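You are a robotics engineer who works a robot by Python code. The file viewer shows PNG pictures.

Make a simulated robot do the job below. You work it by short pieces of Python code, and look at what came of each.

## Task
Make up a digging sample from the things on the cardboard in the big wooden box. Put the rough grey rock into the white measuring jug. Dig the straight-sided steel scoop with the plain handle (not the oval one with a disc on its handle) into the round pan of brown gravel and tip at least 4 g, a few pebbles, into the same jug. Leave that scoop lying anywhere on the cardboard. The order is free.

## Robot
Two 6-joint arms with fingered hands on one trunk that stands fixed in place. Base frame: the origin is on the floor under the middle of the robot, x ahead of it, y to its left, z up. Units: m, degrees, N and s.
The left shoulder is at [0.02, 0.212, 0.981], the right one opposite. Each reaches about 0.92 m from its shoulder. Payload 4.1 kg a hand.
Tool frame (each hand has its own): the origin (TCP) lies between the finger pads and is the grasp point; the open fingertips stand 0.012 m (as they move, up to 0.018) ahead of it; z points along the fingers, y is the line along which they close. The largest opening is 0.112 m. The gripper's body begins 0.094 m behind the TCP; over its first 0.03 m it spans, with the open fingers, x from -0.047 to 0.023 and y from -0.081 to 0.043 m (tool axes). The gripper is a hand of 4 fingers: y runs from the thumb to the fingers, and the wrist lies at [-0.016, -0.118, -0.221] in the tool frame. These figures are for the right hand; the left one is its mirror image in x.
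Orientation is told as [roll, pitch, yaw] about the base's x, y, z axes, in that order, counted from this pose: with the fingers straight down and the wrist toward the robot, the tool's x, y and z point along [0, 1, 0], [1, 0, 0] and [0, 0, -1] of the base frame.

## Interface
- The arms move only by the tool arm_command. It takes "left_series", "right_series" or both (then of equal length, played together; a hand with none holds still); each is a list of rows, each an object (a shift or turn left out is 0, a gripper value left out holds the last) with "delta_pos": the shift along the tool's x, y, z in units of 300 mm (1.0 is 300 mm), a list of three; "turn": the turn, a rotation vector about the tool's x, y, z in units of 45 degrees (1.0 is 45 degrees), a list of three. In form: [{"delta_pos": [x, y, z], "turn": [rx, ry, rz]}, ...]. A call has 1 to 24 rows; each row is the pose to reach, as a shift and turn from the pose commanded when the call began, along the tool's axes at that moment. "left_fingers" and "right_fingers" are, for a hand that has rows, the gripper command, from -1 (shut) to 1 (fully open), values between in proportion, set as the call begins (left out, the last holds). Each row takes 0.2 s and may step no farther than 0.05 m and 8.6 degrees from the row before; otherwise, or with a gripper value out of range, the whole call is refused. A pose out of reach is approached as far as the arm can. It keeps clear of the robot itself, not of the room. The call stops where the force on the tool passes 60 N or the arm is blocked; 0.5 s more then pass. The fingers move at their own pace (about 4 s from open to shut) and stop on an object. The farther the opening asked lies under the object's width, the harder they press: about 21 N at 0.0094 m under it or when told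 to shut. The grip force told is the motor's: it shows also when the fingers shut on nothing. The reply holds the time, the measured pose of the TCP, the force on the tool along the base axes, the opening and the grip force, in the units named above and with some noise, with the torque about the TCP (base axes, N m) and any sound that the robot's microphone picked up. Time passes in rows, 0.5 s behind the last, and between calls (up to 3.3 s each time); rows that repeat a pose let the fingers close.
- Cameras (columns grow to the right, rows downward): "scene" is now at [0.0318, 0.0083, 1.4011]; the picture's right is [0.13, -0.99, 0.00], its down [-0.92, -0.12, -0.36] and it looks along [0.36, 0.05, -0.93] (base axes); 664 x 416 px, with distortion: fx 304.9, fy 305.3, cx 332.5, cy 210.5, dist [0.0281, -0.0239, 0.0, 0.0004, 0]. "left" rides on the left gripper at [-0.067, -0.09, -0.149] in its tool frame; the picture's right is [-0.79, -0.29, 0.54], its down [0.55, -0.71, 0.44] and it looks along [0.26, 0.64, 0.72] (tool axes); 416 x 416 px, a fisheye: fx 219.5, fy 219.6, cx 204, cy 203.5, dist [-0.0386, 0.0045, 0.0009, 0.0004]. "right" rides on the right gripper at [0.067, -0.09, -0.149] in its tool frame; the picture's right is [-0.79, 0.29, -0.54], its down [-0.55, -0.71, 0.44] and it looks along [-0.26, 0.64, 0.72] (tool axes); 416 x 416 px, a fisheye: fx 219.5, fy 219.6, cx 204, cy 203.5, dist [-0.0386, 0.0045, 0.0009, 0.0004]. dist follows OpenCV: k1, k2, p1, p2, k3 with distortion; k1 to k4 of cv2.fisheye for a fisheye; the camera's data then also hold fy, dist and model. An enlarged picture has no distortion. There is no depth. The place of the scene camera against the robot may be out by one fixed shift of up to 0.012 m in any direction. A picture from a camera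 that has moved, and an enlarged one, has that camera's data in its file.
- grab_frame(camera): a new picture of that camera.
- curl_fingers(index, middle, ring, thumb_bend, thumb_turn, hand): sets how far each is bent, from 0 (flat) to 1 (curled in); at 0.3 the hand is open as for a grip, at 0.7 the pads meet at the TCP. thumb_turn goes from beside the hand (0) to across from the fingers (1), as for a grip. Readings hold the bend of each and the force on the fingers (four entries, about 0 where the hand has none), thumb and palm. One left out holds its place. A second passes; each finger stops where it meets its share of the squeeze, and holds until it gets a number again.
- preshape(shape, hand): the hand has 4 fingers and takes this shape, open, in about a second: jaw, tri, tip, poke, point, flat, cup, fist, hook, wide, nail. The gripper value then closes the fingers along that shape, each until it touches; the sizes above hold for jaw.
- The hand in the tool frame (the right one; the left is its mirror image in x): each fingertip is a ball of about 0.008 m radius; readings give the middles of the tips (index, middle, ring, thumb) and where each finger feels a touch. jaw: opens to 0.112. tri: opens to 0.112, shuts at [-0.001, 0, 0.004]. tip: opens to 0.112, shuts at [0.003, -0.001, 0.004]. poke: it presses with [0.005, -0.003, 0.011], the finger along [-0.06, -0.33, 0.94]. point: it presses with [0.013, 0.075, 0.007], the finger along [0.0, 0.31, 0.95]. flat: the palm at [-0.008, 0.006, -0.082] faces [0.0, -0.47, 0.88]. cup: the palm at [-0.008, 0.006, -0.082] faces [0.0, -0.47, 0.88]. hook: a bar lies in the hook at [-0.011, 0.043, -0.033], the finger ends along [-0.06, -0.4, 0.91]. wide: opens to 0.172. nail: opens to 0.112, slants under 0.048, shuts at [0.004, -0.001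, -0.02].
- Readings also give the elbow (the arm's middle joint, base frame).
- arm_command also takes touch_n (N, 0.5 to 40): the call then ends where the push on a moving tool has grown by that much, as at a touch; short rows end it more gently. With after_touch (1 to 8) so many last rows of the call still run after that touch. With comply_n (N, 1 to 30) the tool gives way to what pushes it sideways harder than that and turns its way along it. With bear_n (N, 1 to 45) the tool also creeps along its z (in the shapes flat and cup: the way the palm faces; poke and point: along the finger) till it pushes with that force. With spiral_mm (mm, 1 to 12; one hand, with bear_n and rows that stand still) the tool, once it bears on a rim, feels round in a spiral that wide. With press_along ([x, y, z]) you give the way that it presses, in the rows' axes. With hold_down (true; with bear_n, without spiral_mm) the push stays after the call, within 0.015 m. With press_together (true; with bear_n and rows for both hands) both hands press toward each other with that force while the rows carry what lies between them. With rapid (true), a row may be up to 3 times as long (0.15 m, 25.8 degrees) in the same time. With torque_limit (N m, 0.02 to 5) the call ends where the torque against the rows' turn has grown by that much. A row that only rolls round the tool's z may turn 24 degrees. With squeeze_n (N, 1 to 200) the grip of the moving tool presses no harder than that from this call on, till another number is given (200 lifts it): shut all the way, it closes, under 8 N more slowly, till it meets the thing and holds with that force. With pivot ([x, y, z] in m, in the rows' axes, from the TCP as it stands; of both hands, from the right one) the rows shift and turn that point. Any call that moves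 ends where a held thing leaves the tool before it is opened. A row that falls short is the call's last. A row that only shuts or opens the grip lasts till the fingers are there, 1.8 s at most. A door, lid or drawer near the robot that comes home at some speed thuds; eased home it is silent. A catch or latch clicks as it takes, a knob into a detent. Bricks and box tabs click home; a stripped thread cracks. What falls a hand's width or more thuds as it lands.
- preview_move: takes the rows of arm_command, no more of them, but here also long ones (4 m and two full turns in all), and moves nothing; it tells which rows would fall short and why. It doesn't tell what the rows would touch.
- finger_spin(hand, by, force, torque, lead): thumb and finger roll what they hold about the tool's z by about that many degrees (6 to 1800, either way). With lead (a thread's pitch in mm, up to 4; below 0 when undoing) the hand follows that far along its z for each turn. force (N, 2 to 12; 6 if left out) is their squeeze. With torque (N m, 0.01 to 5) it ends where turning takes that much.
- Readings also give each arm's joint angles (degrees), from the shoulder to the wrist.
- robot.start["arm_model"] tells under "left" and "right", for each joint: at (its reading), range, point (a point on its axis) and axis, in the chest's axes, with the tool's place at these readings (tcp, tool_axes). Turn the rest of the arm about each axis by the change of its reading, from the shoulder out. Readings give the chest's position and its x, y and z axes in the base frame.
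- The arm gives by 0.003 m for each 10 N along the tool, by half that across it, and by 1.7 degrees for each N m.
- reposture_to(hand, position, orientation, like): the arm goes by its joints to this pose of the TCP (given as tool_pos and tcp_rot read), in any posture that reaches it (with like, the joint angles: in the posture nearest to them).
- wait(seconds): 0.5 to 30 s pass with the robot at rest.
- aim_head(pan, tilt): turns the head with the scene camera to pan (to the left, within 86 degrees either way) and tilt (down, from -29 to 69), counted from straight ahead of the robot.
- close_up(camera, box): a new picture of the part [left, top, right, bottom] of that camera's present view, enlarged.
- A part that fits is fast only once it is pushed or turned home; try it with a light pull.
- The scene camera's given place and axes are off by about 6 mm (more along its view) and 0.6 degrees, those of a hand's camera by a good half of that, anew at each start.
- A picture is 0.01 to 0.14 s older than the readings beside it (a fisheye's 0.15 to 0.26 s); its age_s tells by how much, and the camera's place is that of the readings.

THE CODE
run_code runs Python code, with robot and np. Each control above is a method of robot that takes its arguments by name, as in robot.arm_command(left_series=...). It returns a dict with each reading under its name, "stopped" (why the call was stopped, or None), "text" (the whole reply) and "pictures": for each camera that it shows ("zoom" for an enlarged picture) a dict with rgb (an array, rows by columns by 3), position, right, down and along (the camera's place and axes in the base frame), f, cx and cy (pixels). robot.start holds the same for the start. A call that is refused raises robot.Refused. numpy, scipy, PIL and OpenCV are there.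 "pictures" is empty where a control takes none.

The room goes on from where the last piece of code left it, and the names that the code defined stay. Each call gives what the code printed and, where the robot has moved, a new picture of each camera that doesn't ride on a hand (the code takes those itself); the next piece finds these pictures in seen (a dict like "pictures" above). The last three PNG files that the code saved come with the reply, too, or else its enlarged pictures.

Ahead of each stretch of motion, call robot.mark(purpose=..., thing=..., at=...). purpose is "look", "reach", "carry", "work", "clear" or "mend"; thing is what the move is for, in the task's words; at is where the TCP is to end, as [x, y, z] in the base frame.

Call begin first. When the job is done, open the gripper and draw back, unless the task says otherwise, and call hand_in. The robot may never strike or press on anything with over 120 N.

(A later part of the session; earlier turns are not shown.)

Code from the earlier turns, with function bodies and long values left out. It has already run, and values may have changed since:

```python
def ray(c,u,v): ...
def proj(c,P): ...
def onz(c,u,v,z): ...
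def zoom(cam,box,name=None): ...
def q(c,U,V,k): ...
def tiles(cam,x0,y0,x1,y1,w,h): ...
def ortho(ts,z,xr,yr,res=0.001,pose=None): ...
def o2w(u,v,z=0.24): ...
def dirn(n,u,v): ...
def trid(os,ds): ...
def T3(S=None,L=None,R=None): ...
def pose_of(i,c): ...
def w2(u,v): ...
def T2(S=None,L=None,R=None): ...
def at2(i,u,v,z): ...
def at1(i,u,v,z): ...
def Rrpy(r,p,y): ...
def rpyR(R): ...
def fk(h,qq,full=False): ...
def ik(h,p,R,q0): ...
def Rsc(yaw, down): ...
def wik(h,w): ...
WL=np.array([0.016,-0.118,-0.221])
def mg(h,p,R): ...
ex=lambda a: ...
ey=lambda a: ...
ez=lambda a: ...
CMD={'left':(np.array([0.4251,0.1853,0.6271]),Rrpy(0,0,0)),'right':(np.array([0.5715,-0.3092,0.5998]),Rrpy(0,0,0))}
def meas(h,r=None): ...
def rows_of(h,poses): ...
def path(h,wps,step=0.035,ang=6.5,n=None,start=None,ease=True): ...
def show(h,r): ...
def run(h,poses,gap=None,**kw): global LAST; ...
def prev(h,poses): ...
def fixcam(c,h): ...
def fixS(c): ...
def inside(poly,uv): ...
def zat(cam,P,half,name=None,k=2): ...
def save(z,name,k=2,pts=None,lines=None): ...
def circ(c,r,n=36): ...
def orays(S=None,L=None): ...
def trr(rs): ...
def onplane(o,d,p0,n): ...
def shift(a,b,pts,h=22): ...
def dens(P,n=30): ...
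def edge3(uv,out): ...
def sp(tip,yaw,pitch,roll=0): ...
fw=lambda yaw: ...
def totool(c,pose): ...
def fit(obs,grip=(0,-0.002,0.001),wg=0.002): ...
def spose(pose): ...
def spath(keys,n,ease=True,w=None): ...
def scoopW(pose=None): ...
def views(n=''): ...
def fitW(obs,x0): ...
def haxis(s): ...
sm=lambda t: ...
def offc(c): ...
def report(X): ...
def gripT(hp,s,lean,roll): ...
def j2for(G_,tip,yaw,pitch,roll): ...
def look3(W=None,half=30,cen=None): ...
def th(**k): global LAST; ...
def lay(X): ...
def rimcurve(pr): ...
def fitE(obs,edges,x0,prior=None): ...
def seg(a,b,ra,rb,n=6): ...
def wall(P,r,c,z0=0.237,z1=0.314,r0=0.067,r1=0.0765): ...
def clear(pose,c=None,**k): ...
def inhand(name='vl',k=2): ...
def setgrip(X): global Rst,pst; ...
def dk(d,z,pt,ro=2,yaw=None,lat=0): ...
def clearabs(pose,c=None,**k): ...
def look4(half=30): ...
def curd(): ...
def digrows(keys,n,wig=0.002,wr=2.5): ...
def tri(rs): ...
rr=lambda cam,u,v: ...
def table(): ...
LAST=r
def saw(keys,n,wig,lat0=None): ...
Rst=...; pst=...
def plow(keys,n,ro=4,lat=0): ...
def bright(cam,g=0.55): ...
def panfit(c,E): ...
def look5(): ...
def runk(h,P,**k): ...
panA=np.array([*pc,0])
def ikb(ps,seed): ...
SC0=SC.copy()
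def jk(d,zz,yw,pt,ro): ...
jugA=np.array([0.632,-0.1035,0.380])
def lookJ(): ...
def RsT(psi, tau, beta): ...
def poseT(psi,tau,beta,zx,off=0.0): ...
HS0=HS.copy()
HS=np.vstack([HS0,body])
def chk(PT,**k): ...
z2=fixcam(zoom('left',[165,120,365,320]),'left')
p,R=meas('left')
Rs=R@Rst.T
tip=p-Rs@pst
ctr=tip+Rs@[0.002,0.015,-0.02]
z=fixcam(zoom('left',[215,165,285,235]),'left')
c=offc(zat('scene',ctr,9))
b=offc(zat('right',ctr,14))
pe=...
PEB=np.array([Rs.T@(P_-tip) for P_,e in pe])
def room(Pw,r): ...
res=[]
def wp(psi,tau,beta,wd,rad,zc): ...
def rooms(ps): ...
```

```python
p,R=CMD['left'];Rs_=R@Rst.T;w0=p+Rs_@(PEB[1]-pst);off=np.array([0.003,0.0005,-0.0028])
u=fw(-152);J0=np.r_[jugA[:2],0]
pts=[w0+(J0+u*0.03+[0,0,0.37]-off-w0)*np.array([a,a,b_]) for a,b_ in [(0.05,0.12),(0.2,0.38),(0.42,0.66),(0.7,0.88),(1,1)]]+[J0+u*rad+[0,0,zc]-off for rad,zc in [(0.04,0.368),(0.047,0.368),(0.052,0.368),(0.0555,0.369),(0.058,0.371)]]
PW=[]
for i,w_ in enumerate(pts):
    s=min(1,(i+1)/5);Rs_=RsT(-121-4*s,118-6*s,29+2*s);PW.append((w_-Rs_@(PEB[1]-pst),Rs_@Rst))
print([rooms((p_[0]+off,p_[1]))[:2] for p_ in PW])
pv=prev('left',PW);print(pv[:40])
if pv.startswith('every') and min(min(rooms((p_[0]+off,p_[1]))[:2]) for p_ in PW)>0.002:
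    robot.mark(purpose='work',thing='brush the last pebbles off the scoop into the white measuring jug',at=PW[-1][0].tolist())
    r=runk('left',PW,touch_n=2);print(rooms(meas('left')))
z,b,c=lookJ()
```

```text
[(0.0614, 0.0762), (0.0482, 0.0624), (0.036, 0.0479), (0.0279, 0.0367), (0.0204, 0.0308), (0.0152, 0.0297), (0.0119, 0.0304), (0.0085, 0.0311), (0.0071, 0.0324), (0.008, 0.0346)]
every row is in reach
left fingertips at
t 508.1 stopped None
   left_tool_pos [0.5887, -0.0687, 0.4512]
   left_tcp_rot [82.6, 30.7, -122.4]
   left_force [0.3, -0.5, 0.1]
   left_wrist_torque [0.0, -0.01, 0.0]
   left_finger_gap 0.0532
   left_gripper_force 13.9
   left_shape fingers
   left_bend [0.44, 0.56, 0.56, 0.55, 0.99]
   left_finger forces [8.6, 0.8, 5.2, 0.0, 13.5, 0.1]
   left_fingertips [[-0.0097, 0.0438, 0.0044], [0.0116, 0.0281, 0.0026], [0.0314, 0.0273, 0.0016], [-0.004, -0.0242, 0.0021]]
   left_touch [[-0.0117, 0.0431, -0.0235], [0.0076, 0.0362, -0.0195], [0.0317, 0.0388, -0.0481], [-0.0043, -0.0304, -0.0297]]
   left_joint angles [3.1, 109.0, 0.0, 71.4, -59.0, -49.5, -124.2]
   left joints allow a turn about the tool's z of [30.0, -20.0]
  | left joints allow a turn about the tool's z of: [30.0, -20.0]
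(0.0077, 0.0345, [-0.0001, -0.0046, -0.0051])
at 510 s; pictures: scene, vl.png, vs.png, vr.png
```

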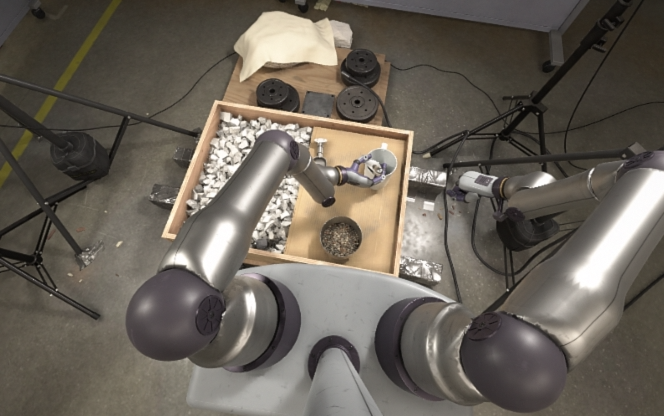

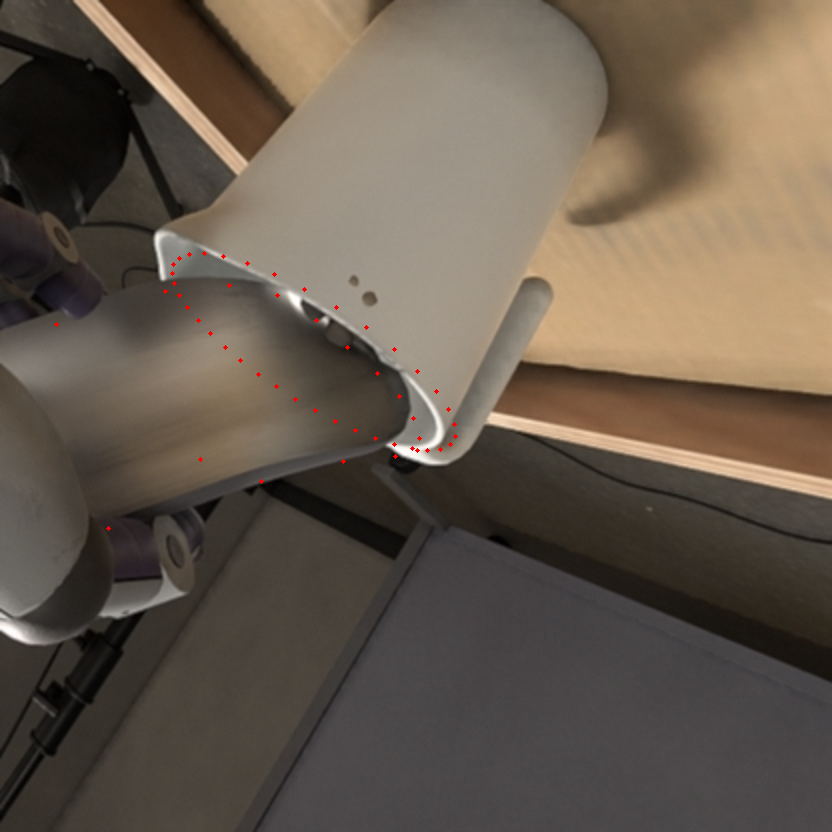

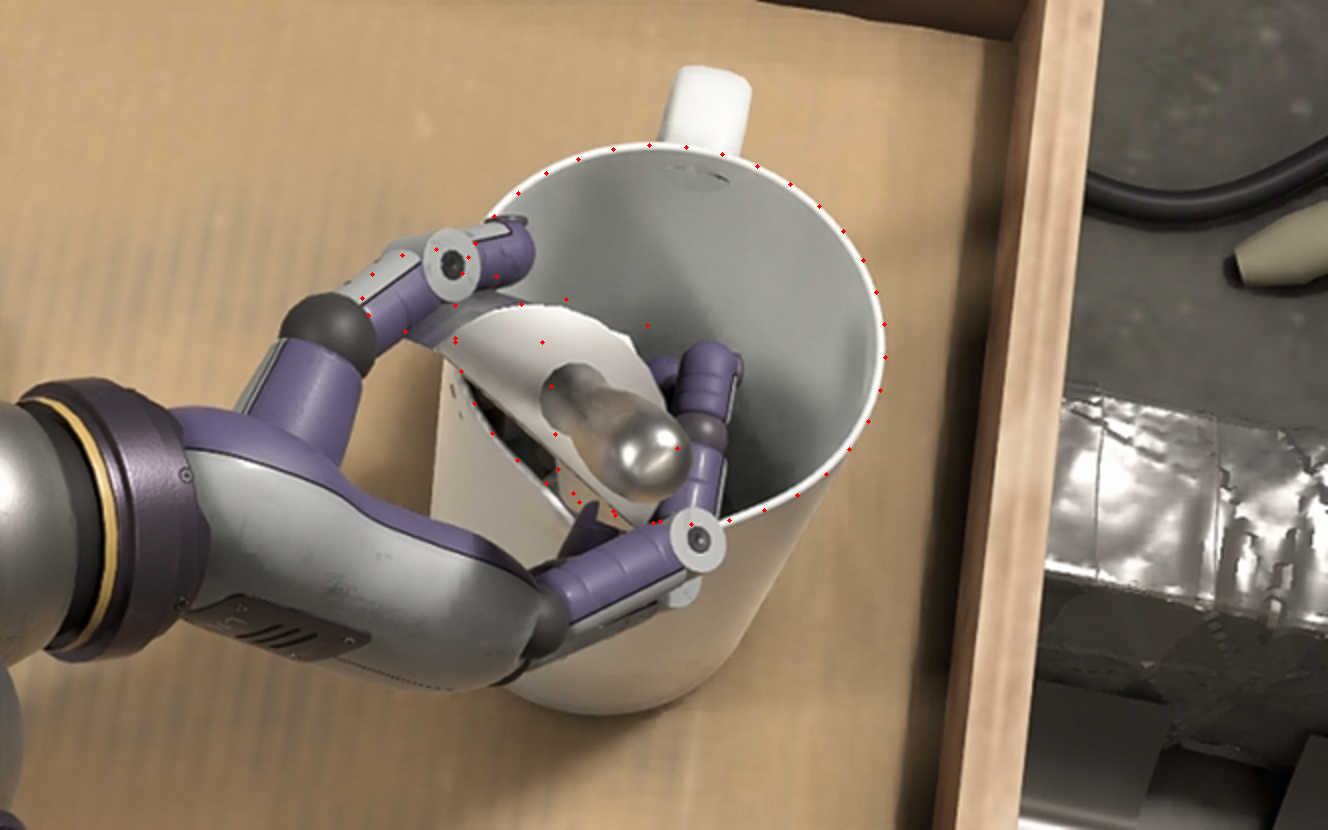

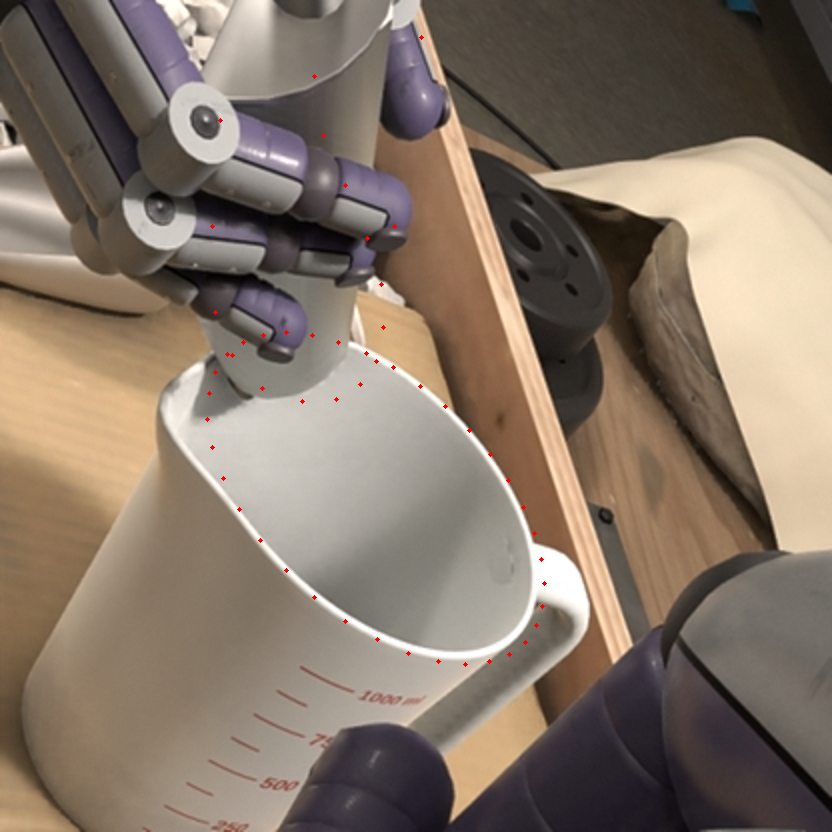

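```python
r=robot.wait(seconds=1.0);LAST=r;print({k:r[k] for k in r if 'force' in k and 'left' in k},r['left_tool_pos'])
p,R=meas('left');Rs=R@Rst.T;tip=p-Rs@pst
ctr=tip+Rs@[0.006,0.015,-0.025]
z=fixcam(zoom('left',[215,165,285,235]),'left');save(bright(z,.6),'vl',2,PEB@Rs.T+tip)
c=offc(zat('scene',ctr,9));save(bright(c,.6),'vs',2,PEB@Rs.T+tip)
b=offc(zat('right',ctr,14));save(bright(b,.8),'vr',2,PEB@Rs.T+tip)
```

```text
{'left_force': [-0.9, 0.0, -0.8], 'left_mean force': [-0.23, -0.05, -1.1], 'left_gripper_force': 14.5, 'left_finger forces': [8.5, 0.7, 5.2, 0.0, 13.5, 0.0]} [0.5888, -0.0689, 0.4511]
at 516 s; pictures: scene, vl.png, vs.png, vr.png
```

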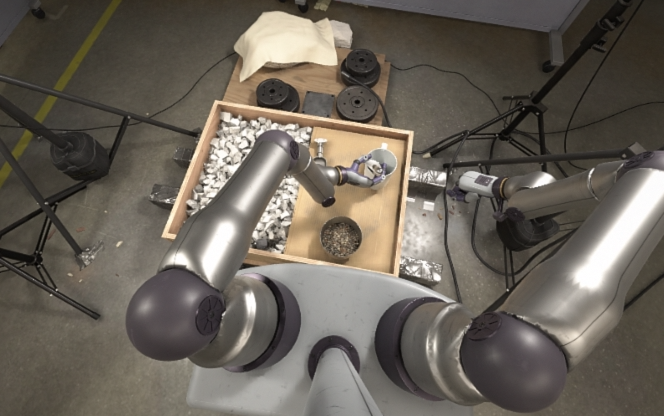

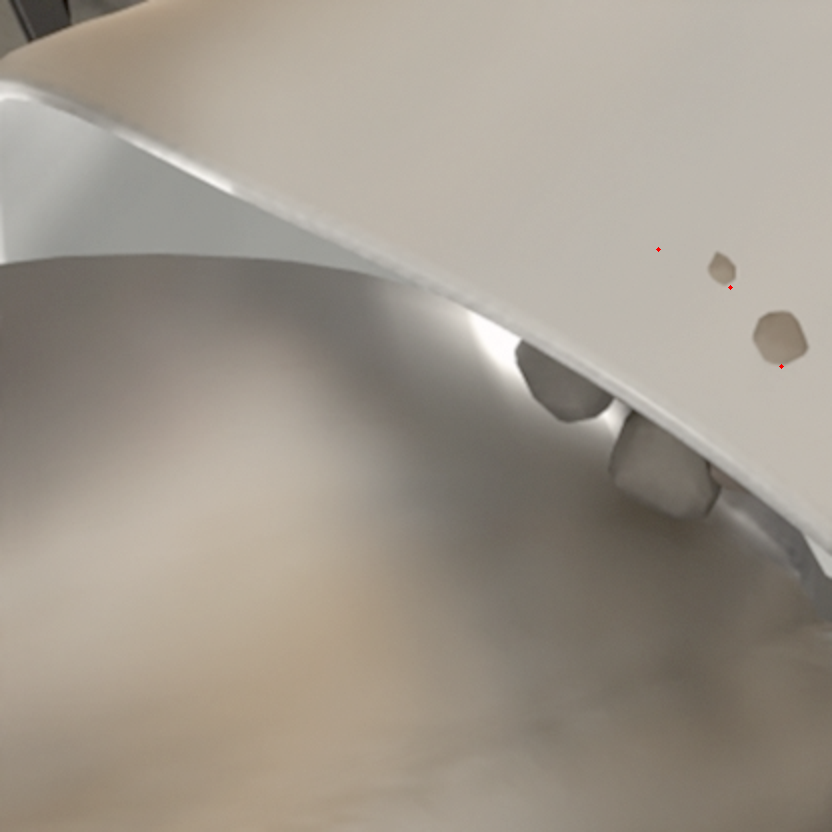

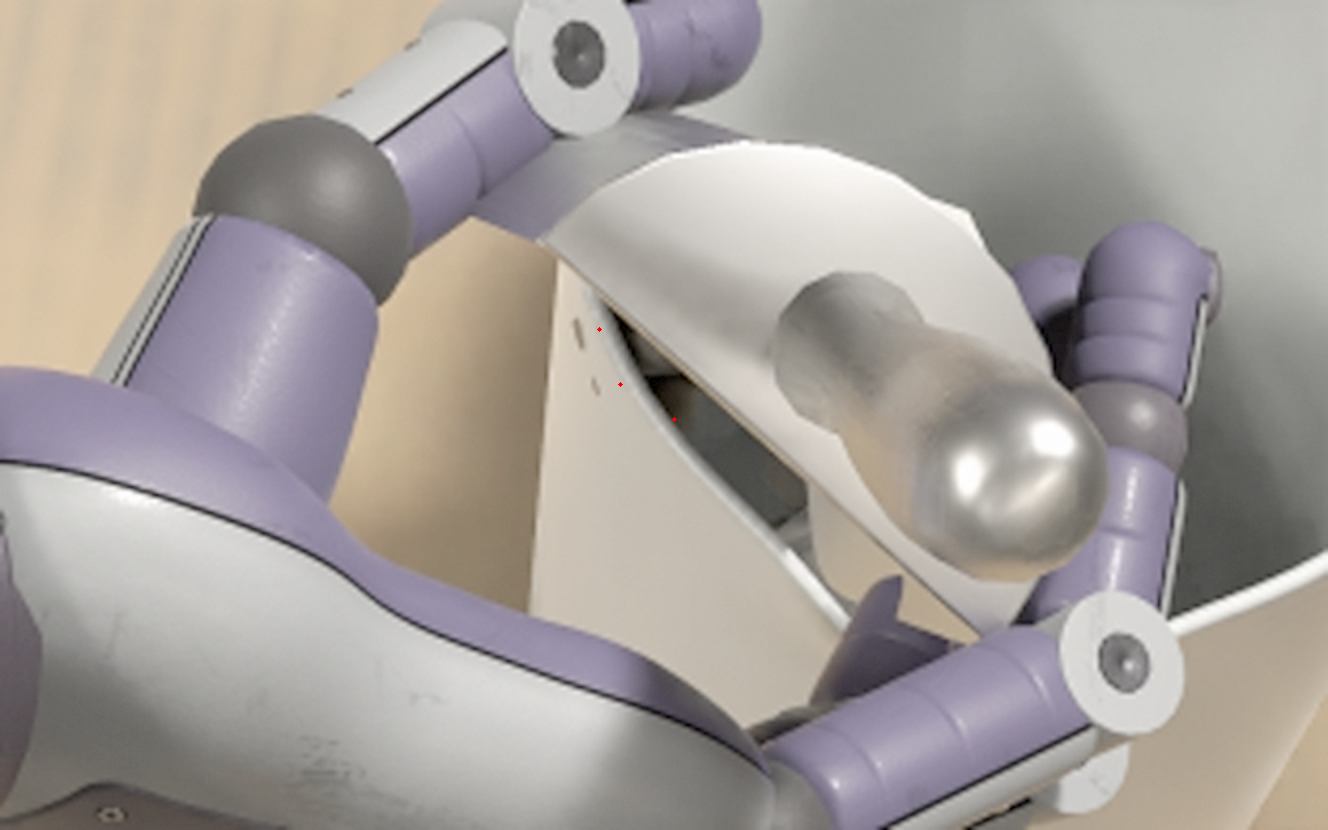

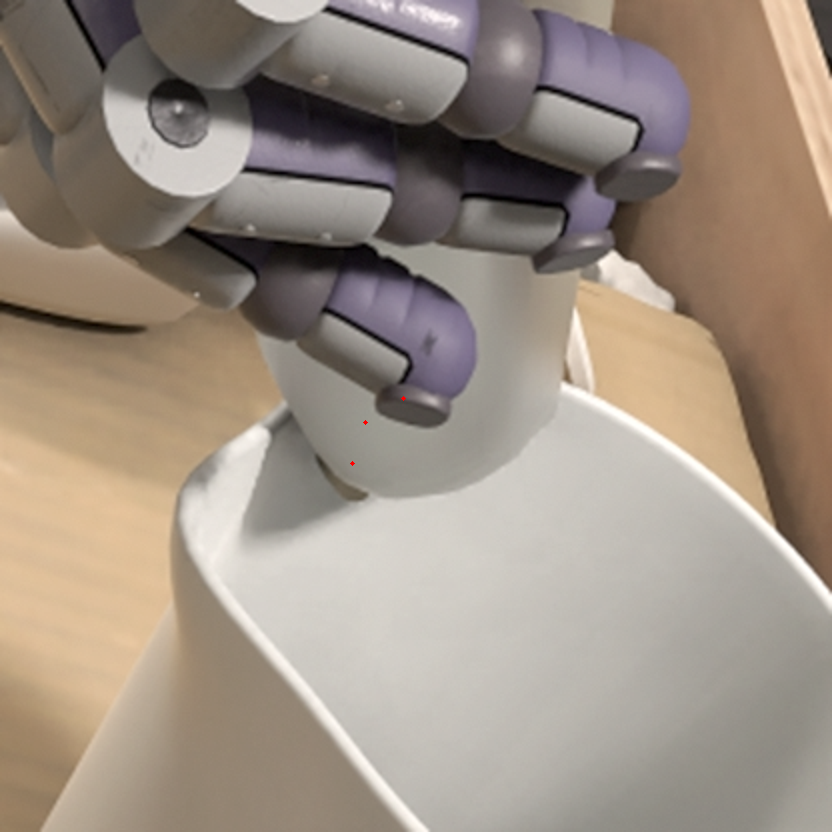

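```python
p,R=CMD['left']
PW=[(p+u*a+[0,0,-0.0005*a/0.004],R) for a in (0.002,0.004)]
print([rooms((p_[0]+off,p_[1])) for p_ in PW])
robot.mark(purpose='work',thing='brush the last pebbles off the scoop into the white measuring jug',at=PW[-1][0].tolist())
r=runk('left',PW,touch_n=2)
def lookC():
    p,R=meas('left');Rs=R@Rst.T;tip=p-Rs@pst;ctr=tip+Rs@[0.006,0.015,-0.025]
    z=fixcam(zoom('left',[225,155,315,245]),'left');save(bright(z,.6),'vl',2,None)
    c=offc(zat('scene',ctr,16));save(bright(c,.7),'vs',2,circ(jugA,0.059,36))
    b=offc(zat('right',ctr,16));save(bright(b,.8),'vr',2,None)
lookC()
```

```text
[(0.0075, 0.0346, [-0.0021, -0.0066, -0.0073]), (0.0066, 0.0347, [-0.0041, -0.0087, -0.0093])]
t 516.6 stopped None
   left_tool_pos [0.5857, -0.0652, 0.4517]
   left_tcp_rot [82.7, 30.7, -122.4]
   left_force [0.0, 0.4, -1.2]
   left_wrist_torque [-0.02, -0.01, 0.02]
   left_finger_gap 0.0532
   left_gripper_force 13.6
   left_shape fingers
   left_bend [0.44, 0.56, 0.56, 0.55, 0.99]
   left_finger forces [8.5, 0.8, 5.3, 0.0, 13.5, 0.0]
   left_fingertips [[-0.0097, 0.0438, 0.0044], [0.0116, 0.0281, 0.0026], [0.0314, 0.0273, 0.0016], [-0.004, -0.0242, 0.0021]]
   left_touch [[-0.0116, 0.0426, -0.0229], [0.008, 0.0367, -0.0201], [0.0319, 0.039, -0.048], [-0.0038, -0.0313, -0.0307]]
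   left_joint angles [3.6, 108.7, 0.0, 72.2, -59.2, -49.8, -124.7]
   left joints allow a turn about the tool's z of [30.0, -20.0]
  | left joints allow a turn about the tool's z of: [30.0, -20.0]
at 518 s; pictures: scene, vl.png, vs.png, vr.png
```

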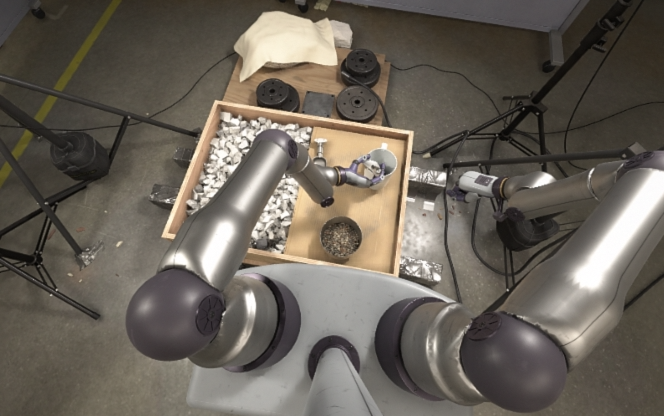

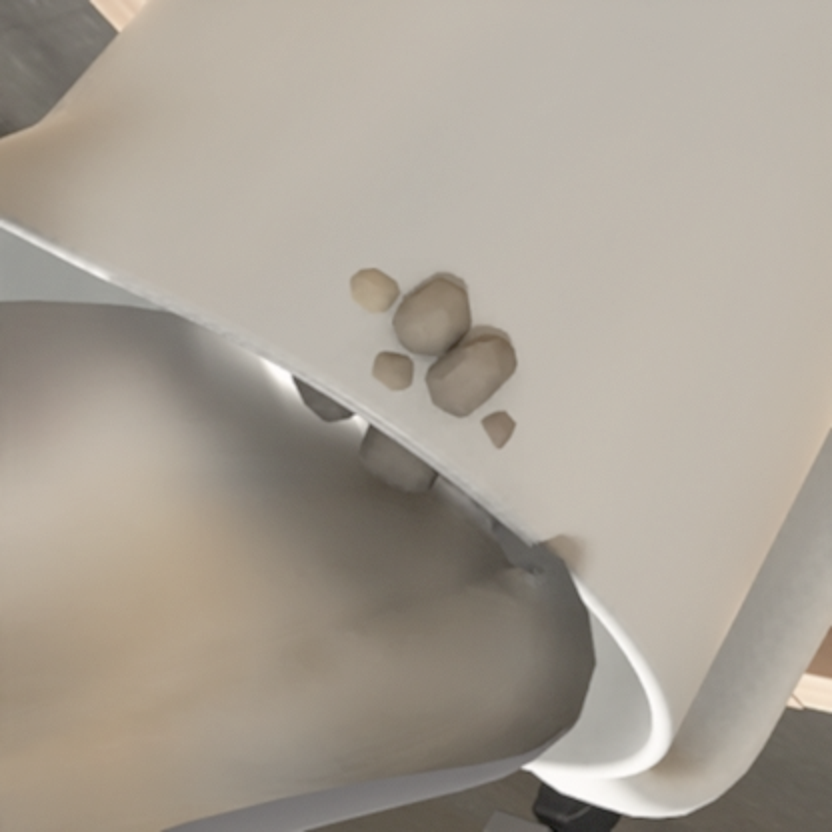

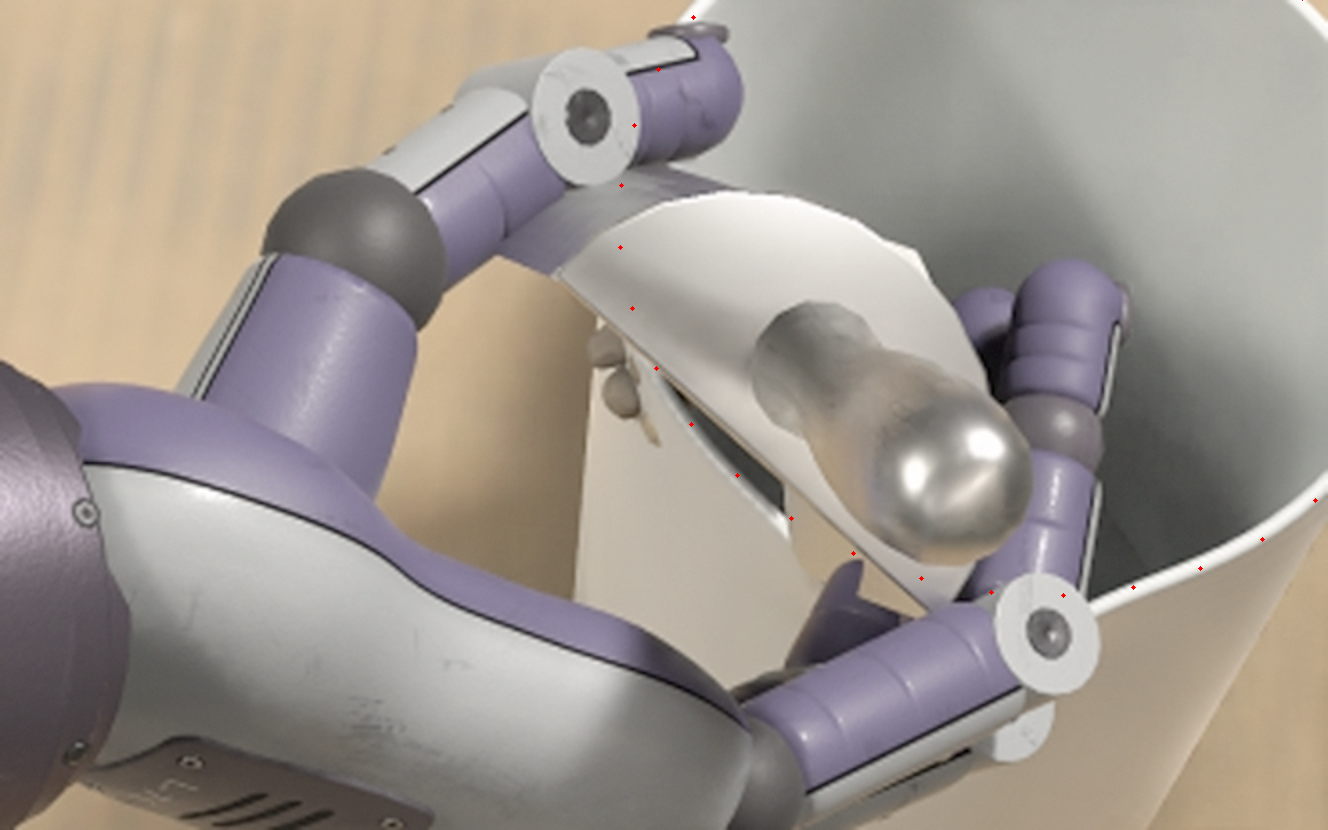

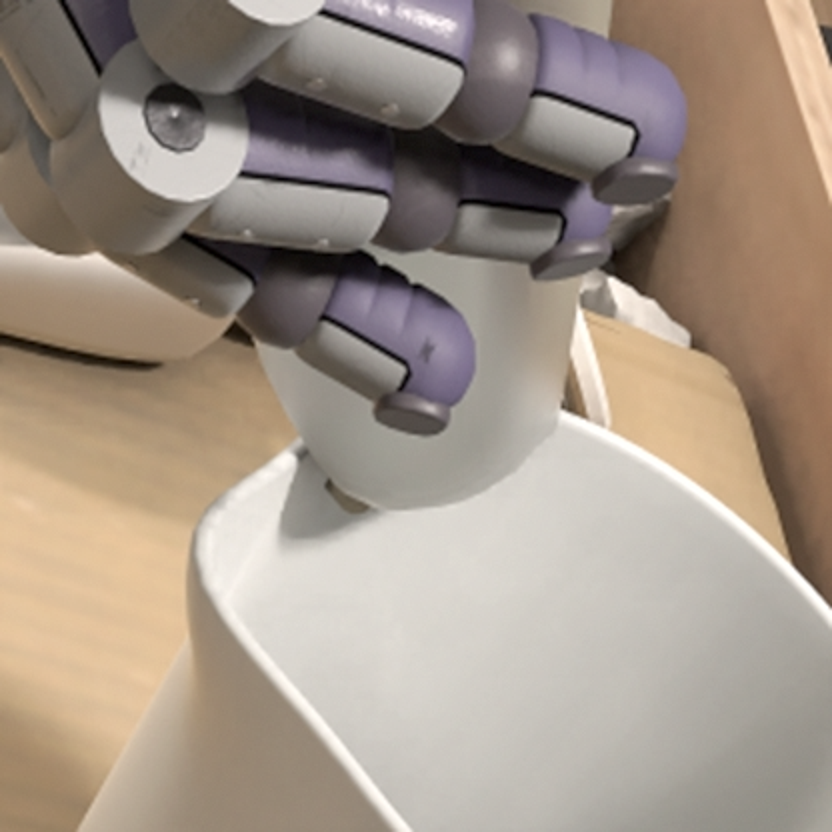

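```python
p,R=CMD['left']
PW=[(p-u*a+[0,0,h],R) for a,h in [(0.003,0),(0.009,0),(0.019,0.002),(0.033,0.009),(0.048,0.02),(0.058,0.029),(0.062,0.032)]]
print([rooms((p_[0]+off,p_[1]))[:2] for p_ in PW]);print(prev('left',PW)[:30])
robot.mark(purpose='work',thing='scoop over the white measuring jug',at=PW[-1][0].tolist())
r=runk('left',PW)
z3=fixcam(zoom('left',[165,120,365,320]),'left')
from PIL import Image
crop=lambda c_:np.asarray(bright(c_,.6)['rgb'])[120:200,135:215]
Image.fromarray(np.hstack([crop(z2),crop(z3)])).resize((1600,800),Image.BICUBIC).save('cmp.png')
c=offc(zat('scene',np.r_[jugA[:2],0.33],45));save(c,'vs',2,circ(jugA,0.059,36))
```

```text
[(0.0074, 0.0342), (0.0095, 0.0337), (0.0167, 0.0344), (0.028, 0.04), (0.037, 0.0496), (0.0417, 0.0579), (0.0432, 0.0606)]
every row is in reach
left fin
t 523.4 stopped None
   left_tool_pos [0.6151, -0.1189, 0.4823]
   left_tcp_rot [82.6, 30.6, -122.4]
   left_force [0.0, -0.9, -1.0]
   left_wrist_torque [0.0, -0.03, -0.02]
   left_finger_gap 0.0532
   left_gripper_force 14.1
   left_shape fingers
   left_bend [0.44, 0.56, 0.56, 0.55, 0.99]
   left_finger forces [8.5, 0.7, 5.2, 0.1, 13.5, 0.0]
   left_fingertips [[-0.0097, 0.0438, 0.0044], [0.0116, 0.0281, 0.0026], [0.0314, 0.0273, 0.0016], [-0.004, -0.0242, 0.0021]]
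   left_touch [[-0.0117, 0.0428, -0.0237], [0.0082, 0.0365, -0.0199], [0.0317, 0.0397, -0.048], [-0.0042, -0.0313, -0.0299]]
   left_joint angles [-4.9, 108.6, 0.0, 66.3, -55.0, -46.3, -118.3]
   left joints allow a turn about the tool's z of [30.0, -20.0]
  | left joints allow a turn about the tool's z of: [30.0, -20.0]
at 524 s; pictures: scene, cmp.png, vs.png
```

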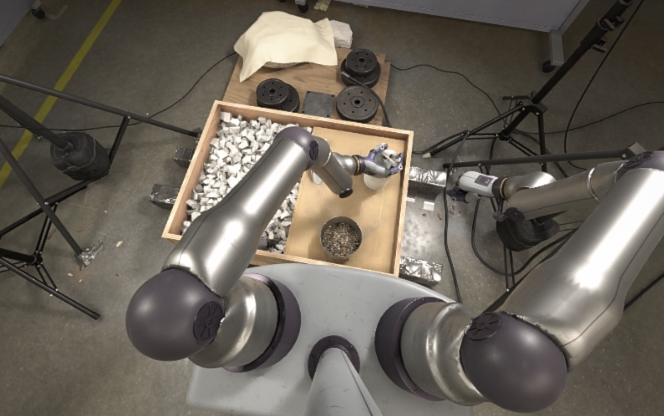

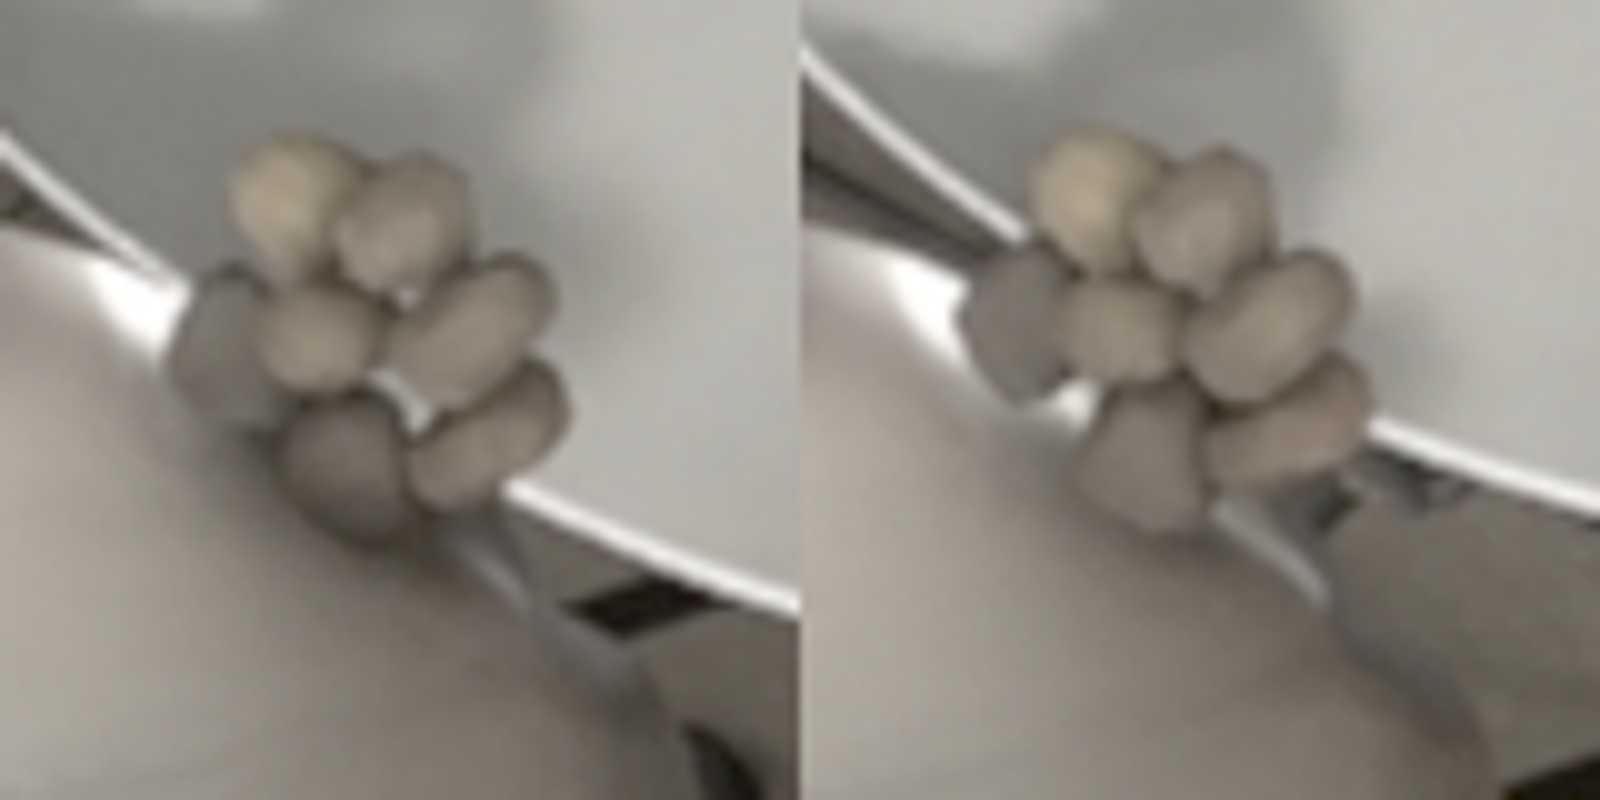

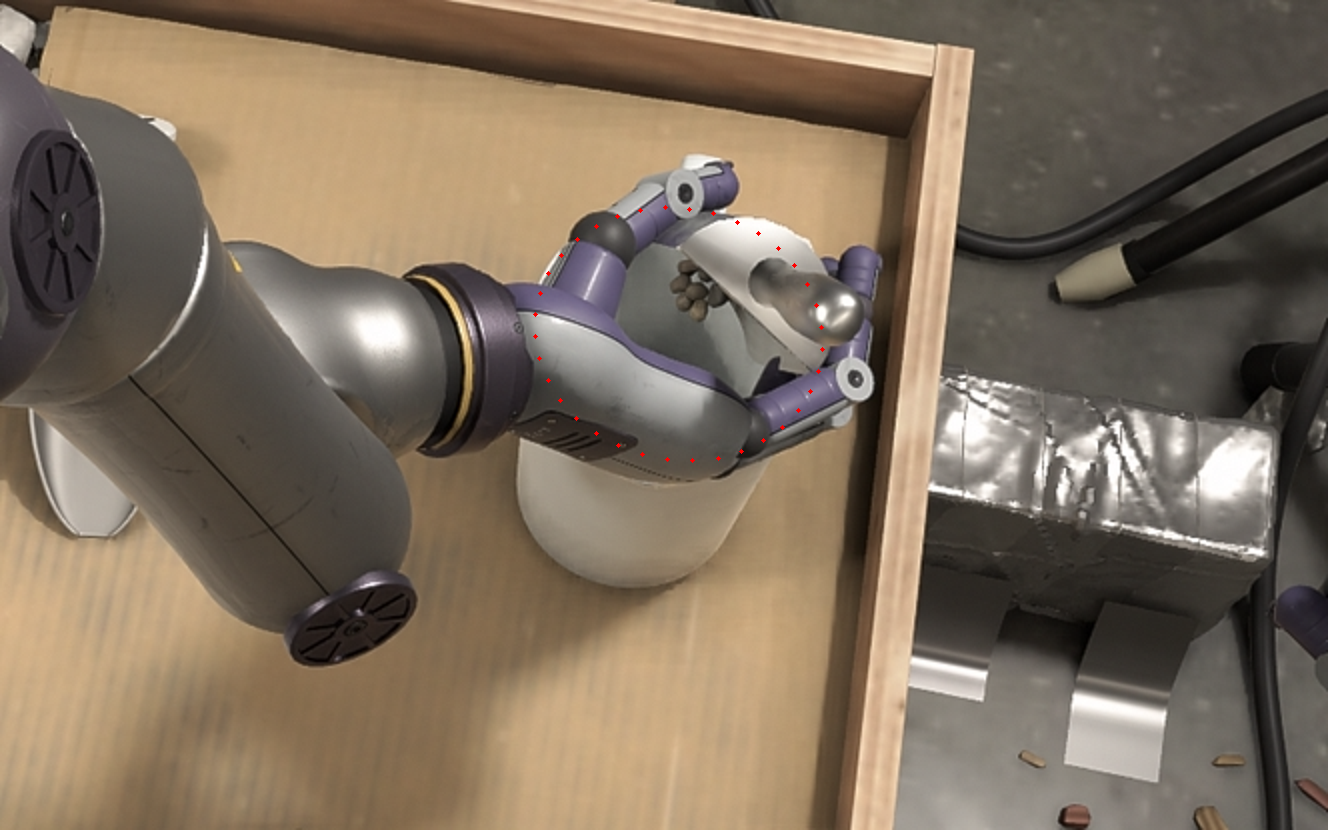

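```python
print(HS0.round(3)[:16])
FT=np.array(LAST['left_fingertips'])
print('tips in scoop frame',(FT@Rst.T+pst).round(4))
def laypose(x,y,yw,pt=13,ro=6,h=0.003):
    pp,RR=sp([x,y,0],yw,pt,ro);zt=(FT@RR.T+pp)[:,2].min()-0.009
    return sp([x,y,0.236+h-zt],yw,pt,ro)
print(spose(laypose(0.45,0,0)))
for yw in [20,0,-20,-40,-60,-80]:
    print('yaw',yw)
    for x in [0.30,0.36,0.42,0.45,0.48,0.51]:
        row=[]
        for y in [-0.13,-0.08,-0.03,0.03,0.09,0.15]:
            w=mg('left',*laypose(x,y,yw));row.append(None if w is None else int(round(w[1])))
        print('  ',x,row)
c=offc(zoom('scene',[250,100,450,290]));c=offc(fixS(c));save(c,'vs',2,None)
```

```text
[[-0.009  0.036  0.004  0.008]
 [-0.01   0.039 -0.005  0.009]
 [-0.011  0.041 -0.014  0.01 ]
 [-0.011  0.043 -0.022  0.01 ]
 [-0.012  0.045 -0.031  0.011]
 [-0.013  0.047 -0.04   0.012]
 [-0.013  0.047 -0.04   0.012]
 [-0.013  0.044 -0.048  0.012]
 [-0.013  0.04  -0.056  0.012]
 [-0.013  0.037 -0.064  0.011]
 [-0.013  0.033 -0.072  0.011]
 [-0.013  0.03  -0.08   0.011]
 [ 0.011  0.033  0.004  0.008]
 [ 0.011  0.037 -0.002  0.009]
 [ 0.011  0.041 -0.009  0.01 ]
 [ 0.011  0.045 -0.015  0.01 ]]
tips in scoop frame [[ 0.0744  0.0411 -0.0145]
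 [ 0.0939  0.0265 -0.0041]
 [ 0.112   0.0266  0.004 ]
 [ 0.0795 -0.0261 -0.0037]]
(array([ 0.45  , -0.    ,  0.2294]), np.float64(-0.0), np.float64(13.000000000000005), np.float64(6.000000000000001))
yaw 20
   0.3 [141, 139, 136, 130, 124, 118]
   0.36 [137, 134, 131, 127, 122, 117]
   0.42 [135, 132, 128, 124, 120, 116]
   0.45 [136, 131, 128, 124, 120, 116]
   0.48 [137, 132, 128, 123, 120, 116]
   0.51 [141, 133, 128, 124, 120, 117]
yaw 0
   0.3 [135, 132, 128, 123, 118, 113]
   0.36 [132, 129, 125, 121, 116, 112]
   0.42 [131, 127, 124, 120, 116, 113]
   0.45 [132, 128, 124, 120, 117, 114]
   0.48 [134, 129, 125, 121, 118, 115]
   0.51 [None, 132, 127, 123, 120, 118]
yaw -20
   0.3 [130, 126, 123, 118, 114, 110]
   0.36 [128, 125, 122, 118, 114, 112]
   0.42 [130, 126, 122, 119, 116, 114]
   0.45 [133, 128, 124, 121, 118, 118]
   0.48 [None, 135, 128, 125, 123, None]
   0.51 [None, None, None, None, None, None]
yaw -40
   0.3 [128, 124, 121, 117, 114, 111]
   0.36 [129, 125, 122, 119, 116, 115]
   0.42 [None, None, 129, 126, 126, None]
   0.45 [None, None, None, None, None, None]
   0.48 [None, None, None, None, None, None]
   0.51 [None, None, None, None, None, None]
yaw -60
   0.3 [131, 126, 123, 120, 117, 116]
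   0.36 [None, None, None, 130, None, None]
   0.42 [None, None, None, None, None, None]
   0.45 [None, None, None, None, None, None]
   0.48 [None, None, None, None, None, None]
   0.51 [None, None, None, None, None, None]
yaw -80
   0.3 [None, None, None, 132, 130, None]
   0.36 [None, None, None, None, None, None]
   0.42 [None, None, None, None, None, None]
   0.45 [None, None, None, None, None, None]
   0.48 [None, None, None, None, None, None]
   0.51 [None, None, None, None, None, None]
at 528 s; pictures: vs.png
```

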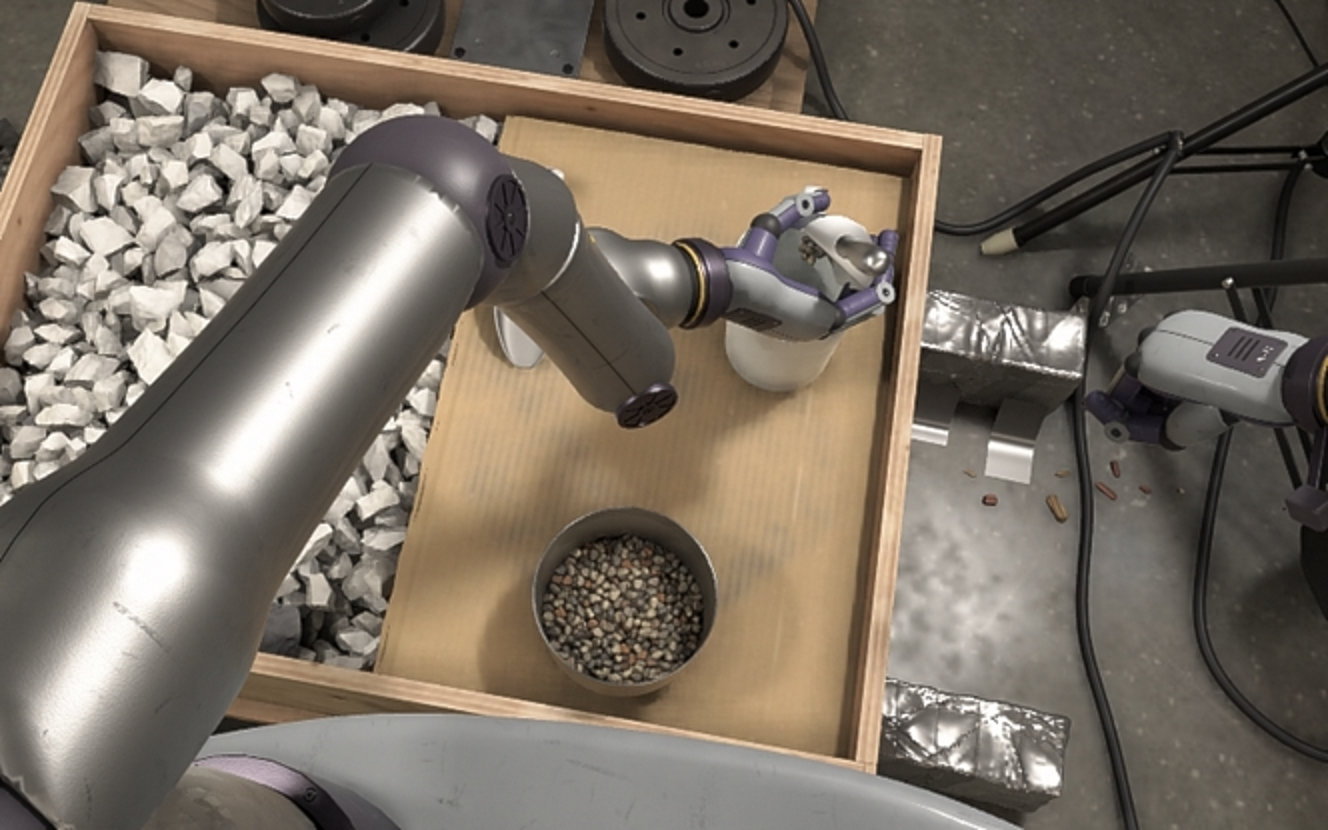

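```python
HO=np.vstack([HS,HS0+np.c_[np.zeros(len(HS0)),np.sign(HS0[:,1])*0.02*np.clip((HS0[:,2]+0.08)/0.084,0,1),np.zeros((len(HS0),2))]])
oval=np.array([[0.578+0.2*t+0.025,0.141+0.017*t,0.255] for t in np.linspace(0,0.9,10)])
def lay2(x,y,yw,pt,ro):
    pp,RR=sp([x,y,0],yw,pt,ro);Rs_=RR@Rst.T
    zt=(FT@RR.T+pp)[:,2].min()-0.009-0.002;zs=((SC0[:,:3]+[0,0,-0.004]-pst)@Rs_.T+pp)[:,2].min()
    return sp([x,y,0.236-min(zt,zs)],yw,pt,ro)
def geo(ps):
    pp,RR=ps;Rs_=RR@Rst.T;S=(SC0[:,:3]-pst)@Rs_.T+pp;H=HO[:,:3]@RR.T+pp;A=np.vstack([S,H]);r_=np.r_[SC0[:,3],HO[:,3]]
    def cyl(c,rad,top): return (np.hypot(np.maximum(np.hypot(A[:,0]-c[0],A[:,1]-c[1])-rad,0),np.maximum(A[:,2]-top,0))-r_).min()
    return np.array([cyl(panA,0.078,0.317),cyl(jugA,0.062,0.382),(np.linalg.norm(A[:,None]-oval,axis=2).min(1)-r_-0.03).min(),0.222-(S[:,1]+SC0[:,3]).max(),S[:,0].min()-0.257])
res=[]
for yw in range(-100,41,10):
  for x in np.arange(0.275,0.53,0.02):
    for y in np.arange(-0.04,0.19,0.015):
        g=geo(lay2(x,y,yw,9,2))
        if g.min()<0.008: continue
        for ro in [-12,-4,4,12,20]:
            ps=lay2(x,y,yw,9,ro);g=geo(ps)
            if g.min()<0.008: continue
            w=mg('left',*ps)
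            if w is not None: res.append((float(w[1]),round(x,3),round(y,3),yw,ro,int(w[2]),g.round(3).tolist()))
res.sort()
for x in res[:10]: print(x)
for x in [r_ for r_ in res if r_[1]>0.42][:8]: print(x)
```

```text
(115.9, np.float64(0.275), np.float64(0.155), -80, 20, 44, [0.009, 0.237, 0.104, 0.022, 0.018])
(118.1, np.float64(0.455), np.float64(0.005), -10, 20, 50, [0.016, 0.121, 0.028, 0.013, 0.178])
(118.1, np.float64(0.475), np.float64(0.005), 0, 20, 52, [0.017, 0.114, 0.026, 0.008, 0.194])
(118.7, np.float64(0.495), np.float64(0.005), 10, 20, 54, [0.015, 0.106, 0.024, 0.01, 0.193])
(119.1, np.float64(0.295), np.float64(0.125), -70, 12, 36, [0.008, 0.218, 0.096, 0.023, 0.037])
(119.1, np.float64(0.295), np.float64(0.155), -80, 20, 33, [0.016, 0.224, 0.086, 0.022, 0.038])
(119.6, np.float64(0.455), np.float64(0.005), -10, 12, 52, [0.013, 0.122, 0.032, 0.012, 0.174])
(120.0, np.float64(0.475), np.float64(0.005), 0, 12, 54, [0.016, 0.114, 0.03, 0.009, 0.189])
(120.1, np.float64(0.275), np.float64(0.155), -80, 12, 32, [0.013, 0.24, 0.105, 0.018, 0.018])
(120.1, np.float64(0.475), np.float64(0.005), -10, 20, 42, [0.034, 0.107, 0.011, 0.013, 0.198])
(118.1, np.float64(0.455), np.float64(0.005), -10, 20, 50, [0.016, 0.121, 0.028, 0.013, 0.178])
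(118.1, np.float64(0.475), np.float64(0.005), 0, 20, 52, [0.017, 0.114, 0.026, 0.008, 0.194])
(118.7, np.float64(0.495), np.float64(0.005), 10, 20, 54, [0.015, 0.106, 0.024, 0.01, 0.193])
(119.6, np.float64(0.455), np.float64(0.005), -10, 12, 52, [0.013, 0.122, 0.032, 0.012, 0.174])
(120.0, np.float64(0.475), np.float64(0.005), 0, 12, 54, [0.016, 0.114, 0.03, 0.009, 0.189])
(120.1, np.float64(0.475), np.float64(0.005), -10, 20, 42, [0.034, 0.107, 0.011, 0.013, 0.198])
(120.7, np.float64(0.495), np.float64(-0.01), 0, 20, 44, [0.024, 0.089, 0.012, 0.023, 0.214])
(121.0, np.float64(0.475), np.float64(-0.01), -10, 20, 41, [0.024, 0.096, 0.019, 0.028, 0.198])
at 528 s; pictures: none, as the robot has not moved
```

```python
from scipy.optimize import minimize
def ev(v):
    ps=lay2(*v);w=wik('left',ps[0]+ps[1]@WL);g=geo(ps);Rs_=ps[1]@Rst.T
    drop=(ps[0]+Rs_@(np.array([0.12,0,-0.036])-pst))[2]-0.032-0.236
    return ps,w,g,drop
for base in [dict(xs=[0.285,0.295,0.305,0.32],ys=[0.125,0.14,0.155],yws=[-85,-78,-70]),dict(xs=[0.44,0.455,0.47],ys=[0.005,0.015,0.03],yws=[-30,-20,-10,0])]:
    for pt in [10,14,18,22]:
        res=[]
        for x in base['xs']:
            for y in base['ys']:
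                for yw in base['yws']:
                    for ro in [6,12,18]:
                        ps=lay2(x,y,yw,pt,ro);g=geo(ps)
                        if g[0]<0.013 or g[3]<0.01 or g.min()<0.01: continue
                        ps,w,g,dr=ev((x,y,yw,pt,ro))
                        if w[1]<0.05: res.append((float(w[0][1]),x,y,yw,pt,ro,int(w[0][2]),round(float(dr),3),g.round(3).tolist()))
        res.sort()
        for ro in [6,12,18]: print([r_ for r_ in res if r_[5]==ro][:1])
```

```text
[]
[(120.1, 0.285, 0.155, -78, 10, 12, 32, 0.024, [0.019, 0.236, 0.101, 0.014, 0.028])]
[(114.4, 0.285, 0.14, -70, 10, 18, 48, 0.026, [0.017, 0.234, 0.11, 0.011, 0.027])]
[(119.0, 0.285, 0.155, -78, 14, 6, 35, 0.028, [0.02, 0.24, 0.109, 0.011, 0.028])]
[(113.7, 0.285, 0.14, -70, 14, 12, 51, 0.027, [0.016, 0.238, 0.117, 0.01, 0.026])]
[(112.4, 0.285, 0.14, -70, 14, 18, 55, 0.028, [0.014, 0.236, 0.115, 0.013, 0.026])]
[(114.2, 0.285, 0.155, -78, 18, 6, 48, 0.035, [0.019, 0.242, 0.118, 0.012, 0.028])]
[(110.9, 0.285, 0.14, -70, 18, 12, 60, 0.035, [0.013, 0.239, 0.126, 0.012, 0.025])]
[(110.4, 0.295, 0.14, -70, 18, 18, 61, 0.035, [0.015, 0.23, 0.116, 0.015, 0.035])]
[(110.2, 0.285, 0.14, -70, 22, 6, 62, 0.042, [0.013, 0.244, 0.137, 0.012, 0.025])]
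[(109.3, 0.295, 0.14, -70, 22, 12, 65, 0.042, [0.013, 0.234, 0.127, 0.014, 0.035])]
[(108.9, 0.305, 0.14, -70, 22, 18, 65, 0.042, [0.016, 0.225, 0.118, 0.017, 0.044])]
[(122.4, 0.47, 0.005, -10, 10, 6, 47, 0.022, [0.025, 0.112, 0.023, 0.013, 0.186])]
[(120.6, 0.47, 0.005, -10, 10, 12, 48, 0.024, [0.027, 0.111, 0.019, 0.013, 0.189])]
[(118.4, 0.455, 0.005, -10, 10, 18, 51, 0.026, [0.015, 0.121, 0.03, 0.014, 0.177])]
[(120.7, 0.455, 0.015, -20, 14, 6, 48, 0.028, [0.016, 0.123, 0.028, 0.017, 0.175])]
[(119.7, 0.455, 0.015, -20, 14, 12, 47, 0.027, [0.017, 0.122, 0.023, 0.017, 0.177])]
[(118.2, 0.455, 0.005, -10, 14, 18, 53, 0.028, [0.014, 0.121, 0.032, 0.018, 0.176])]
[(119.0, 0.455, 0.015, -20, 18, 6, 53, 0.035, [0.015, 0.122, 0.034, 0.022, 0.174])]
[(118.0, 0.455, 0.015, -20, 18, 12, 52, 0.035, [0.016, 0.12, 0.029, 0.023, 0.176])]
[(116.6, 0.455, 0.015, -10, 18, 18, 57, 0.035, [0.015, 0.127, 0.033, 0.014, 0.176])]
[(117.0, 0.455, 0.03, -20, 22, 6, 58, 0.042, [0.019, 0.132, 0.032, 0.013, 0.173])]
[(116.0, 0.455, 0.03, -20, 22, 12, 57, 0.042, [0.02, 0.129, 0.029, 0.014, 0.176])]
[(115.6, 0.455, 0.03, -20, 22, 18, 55, 0.042, [0.021, 0.128, 0.025, 0.015, 0.178])]
at 528 s; pictures: none, as the robot has not moved
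```

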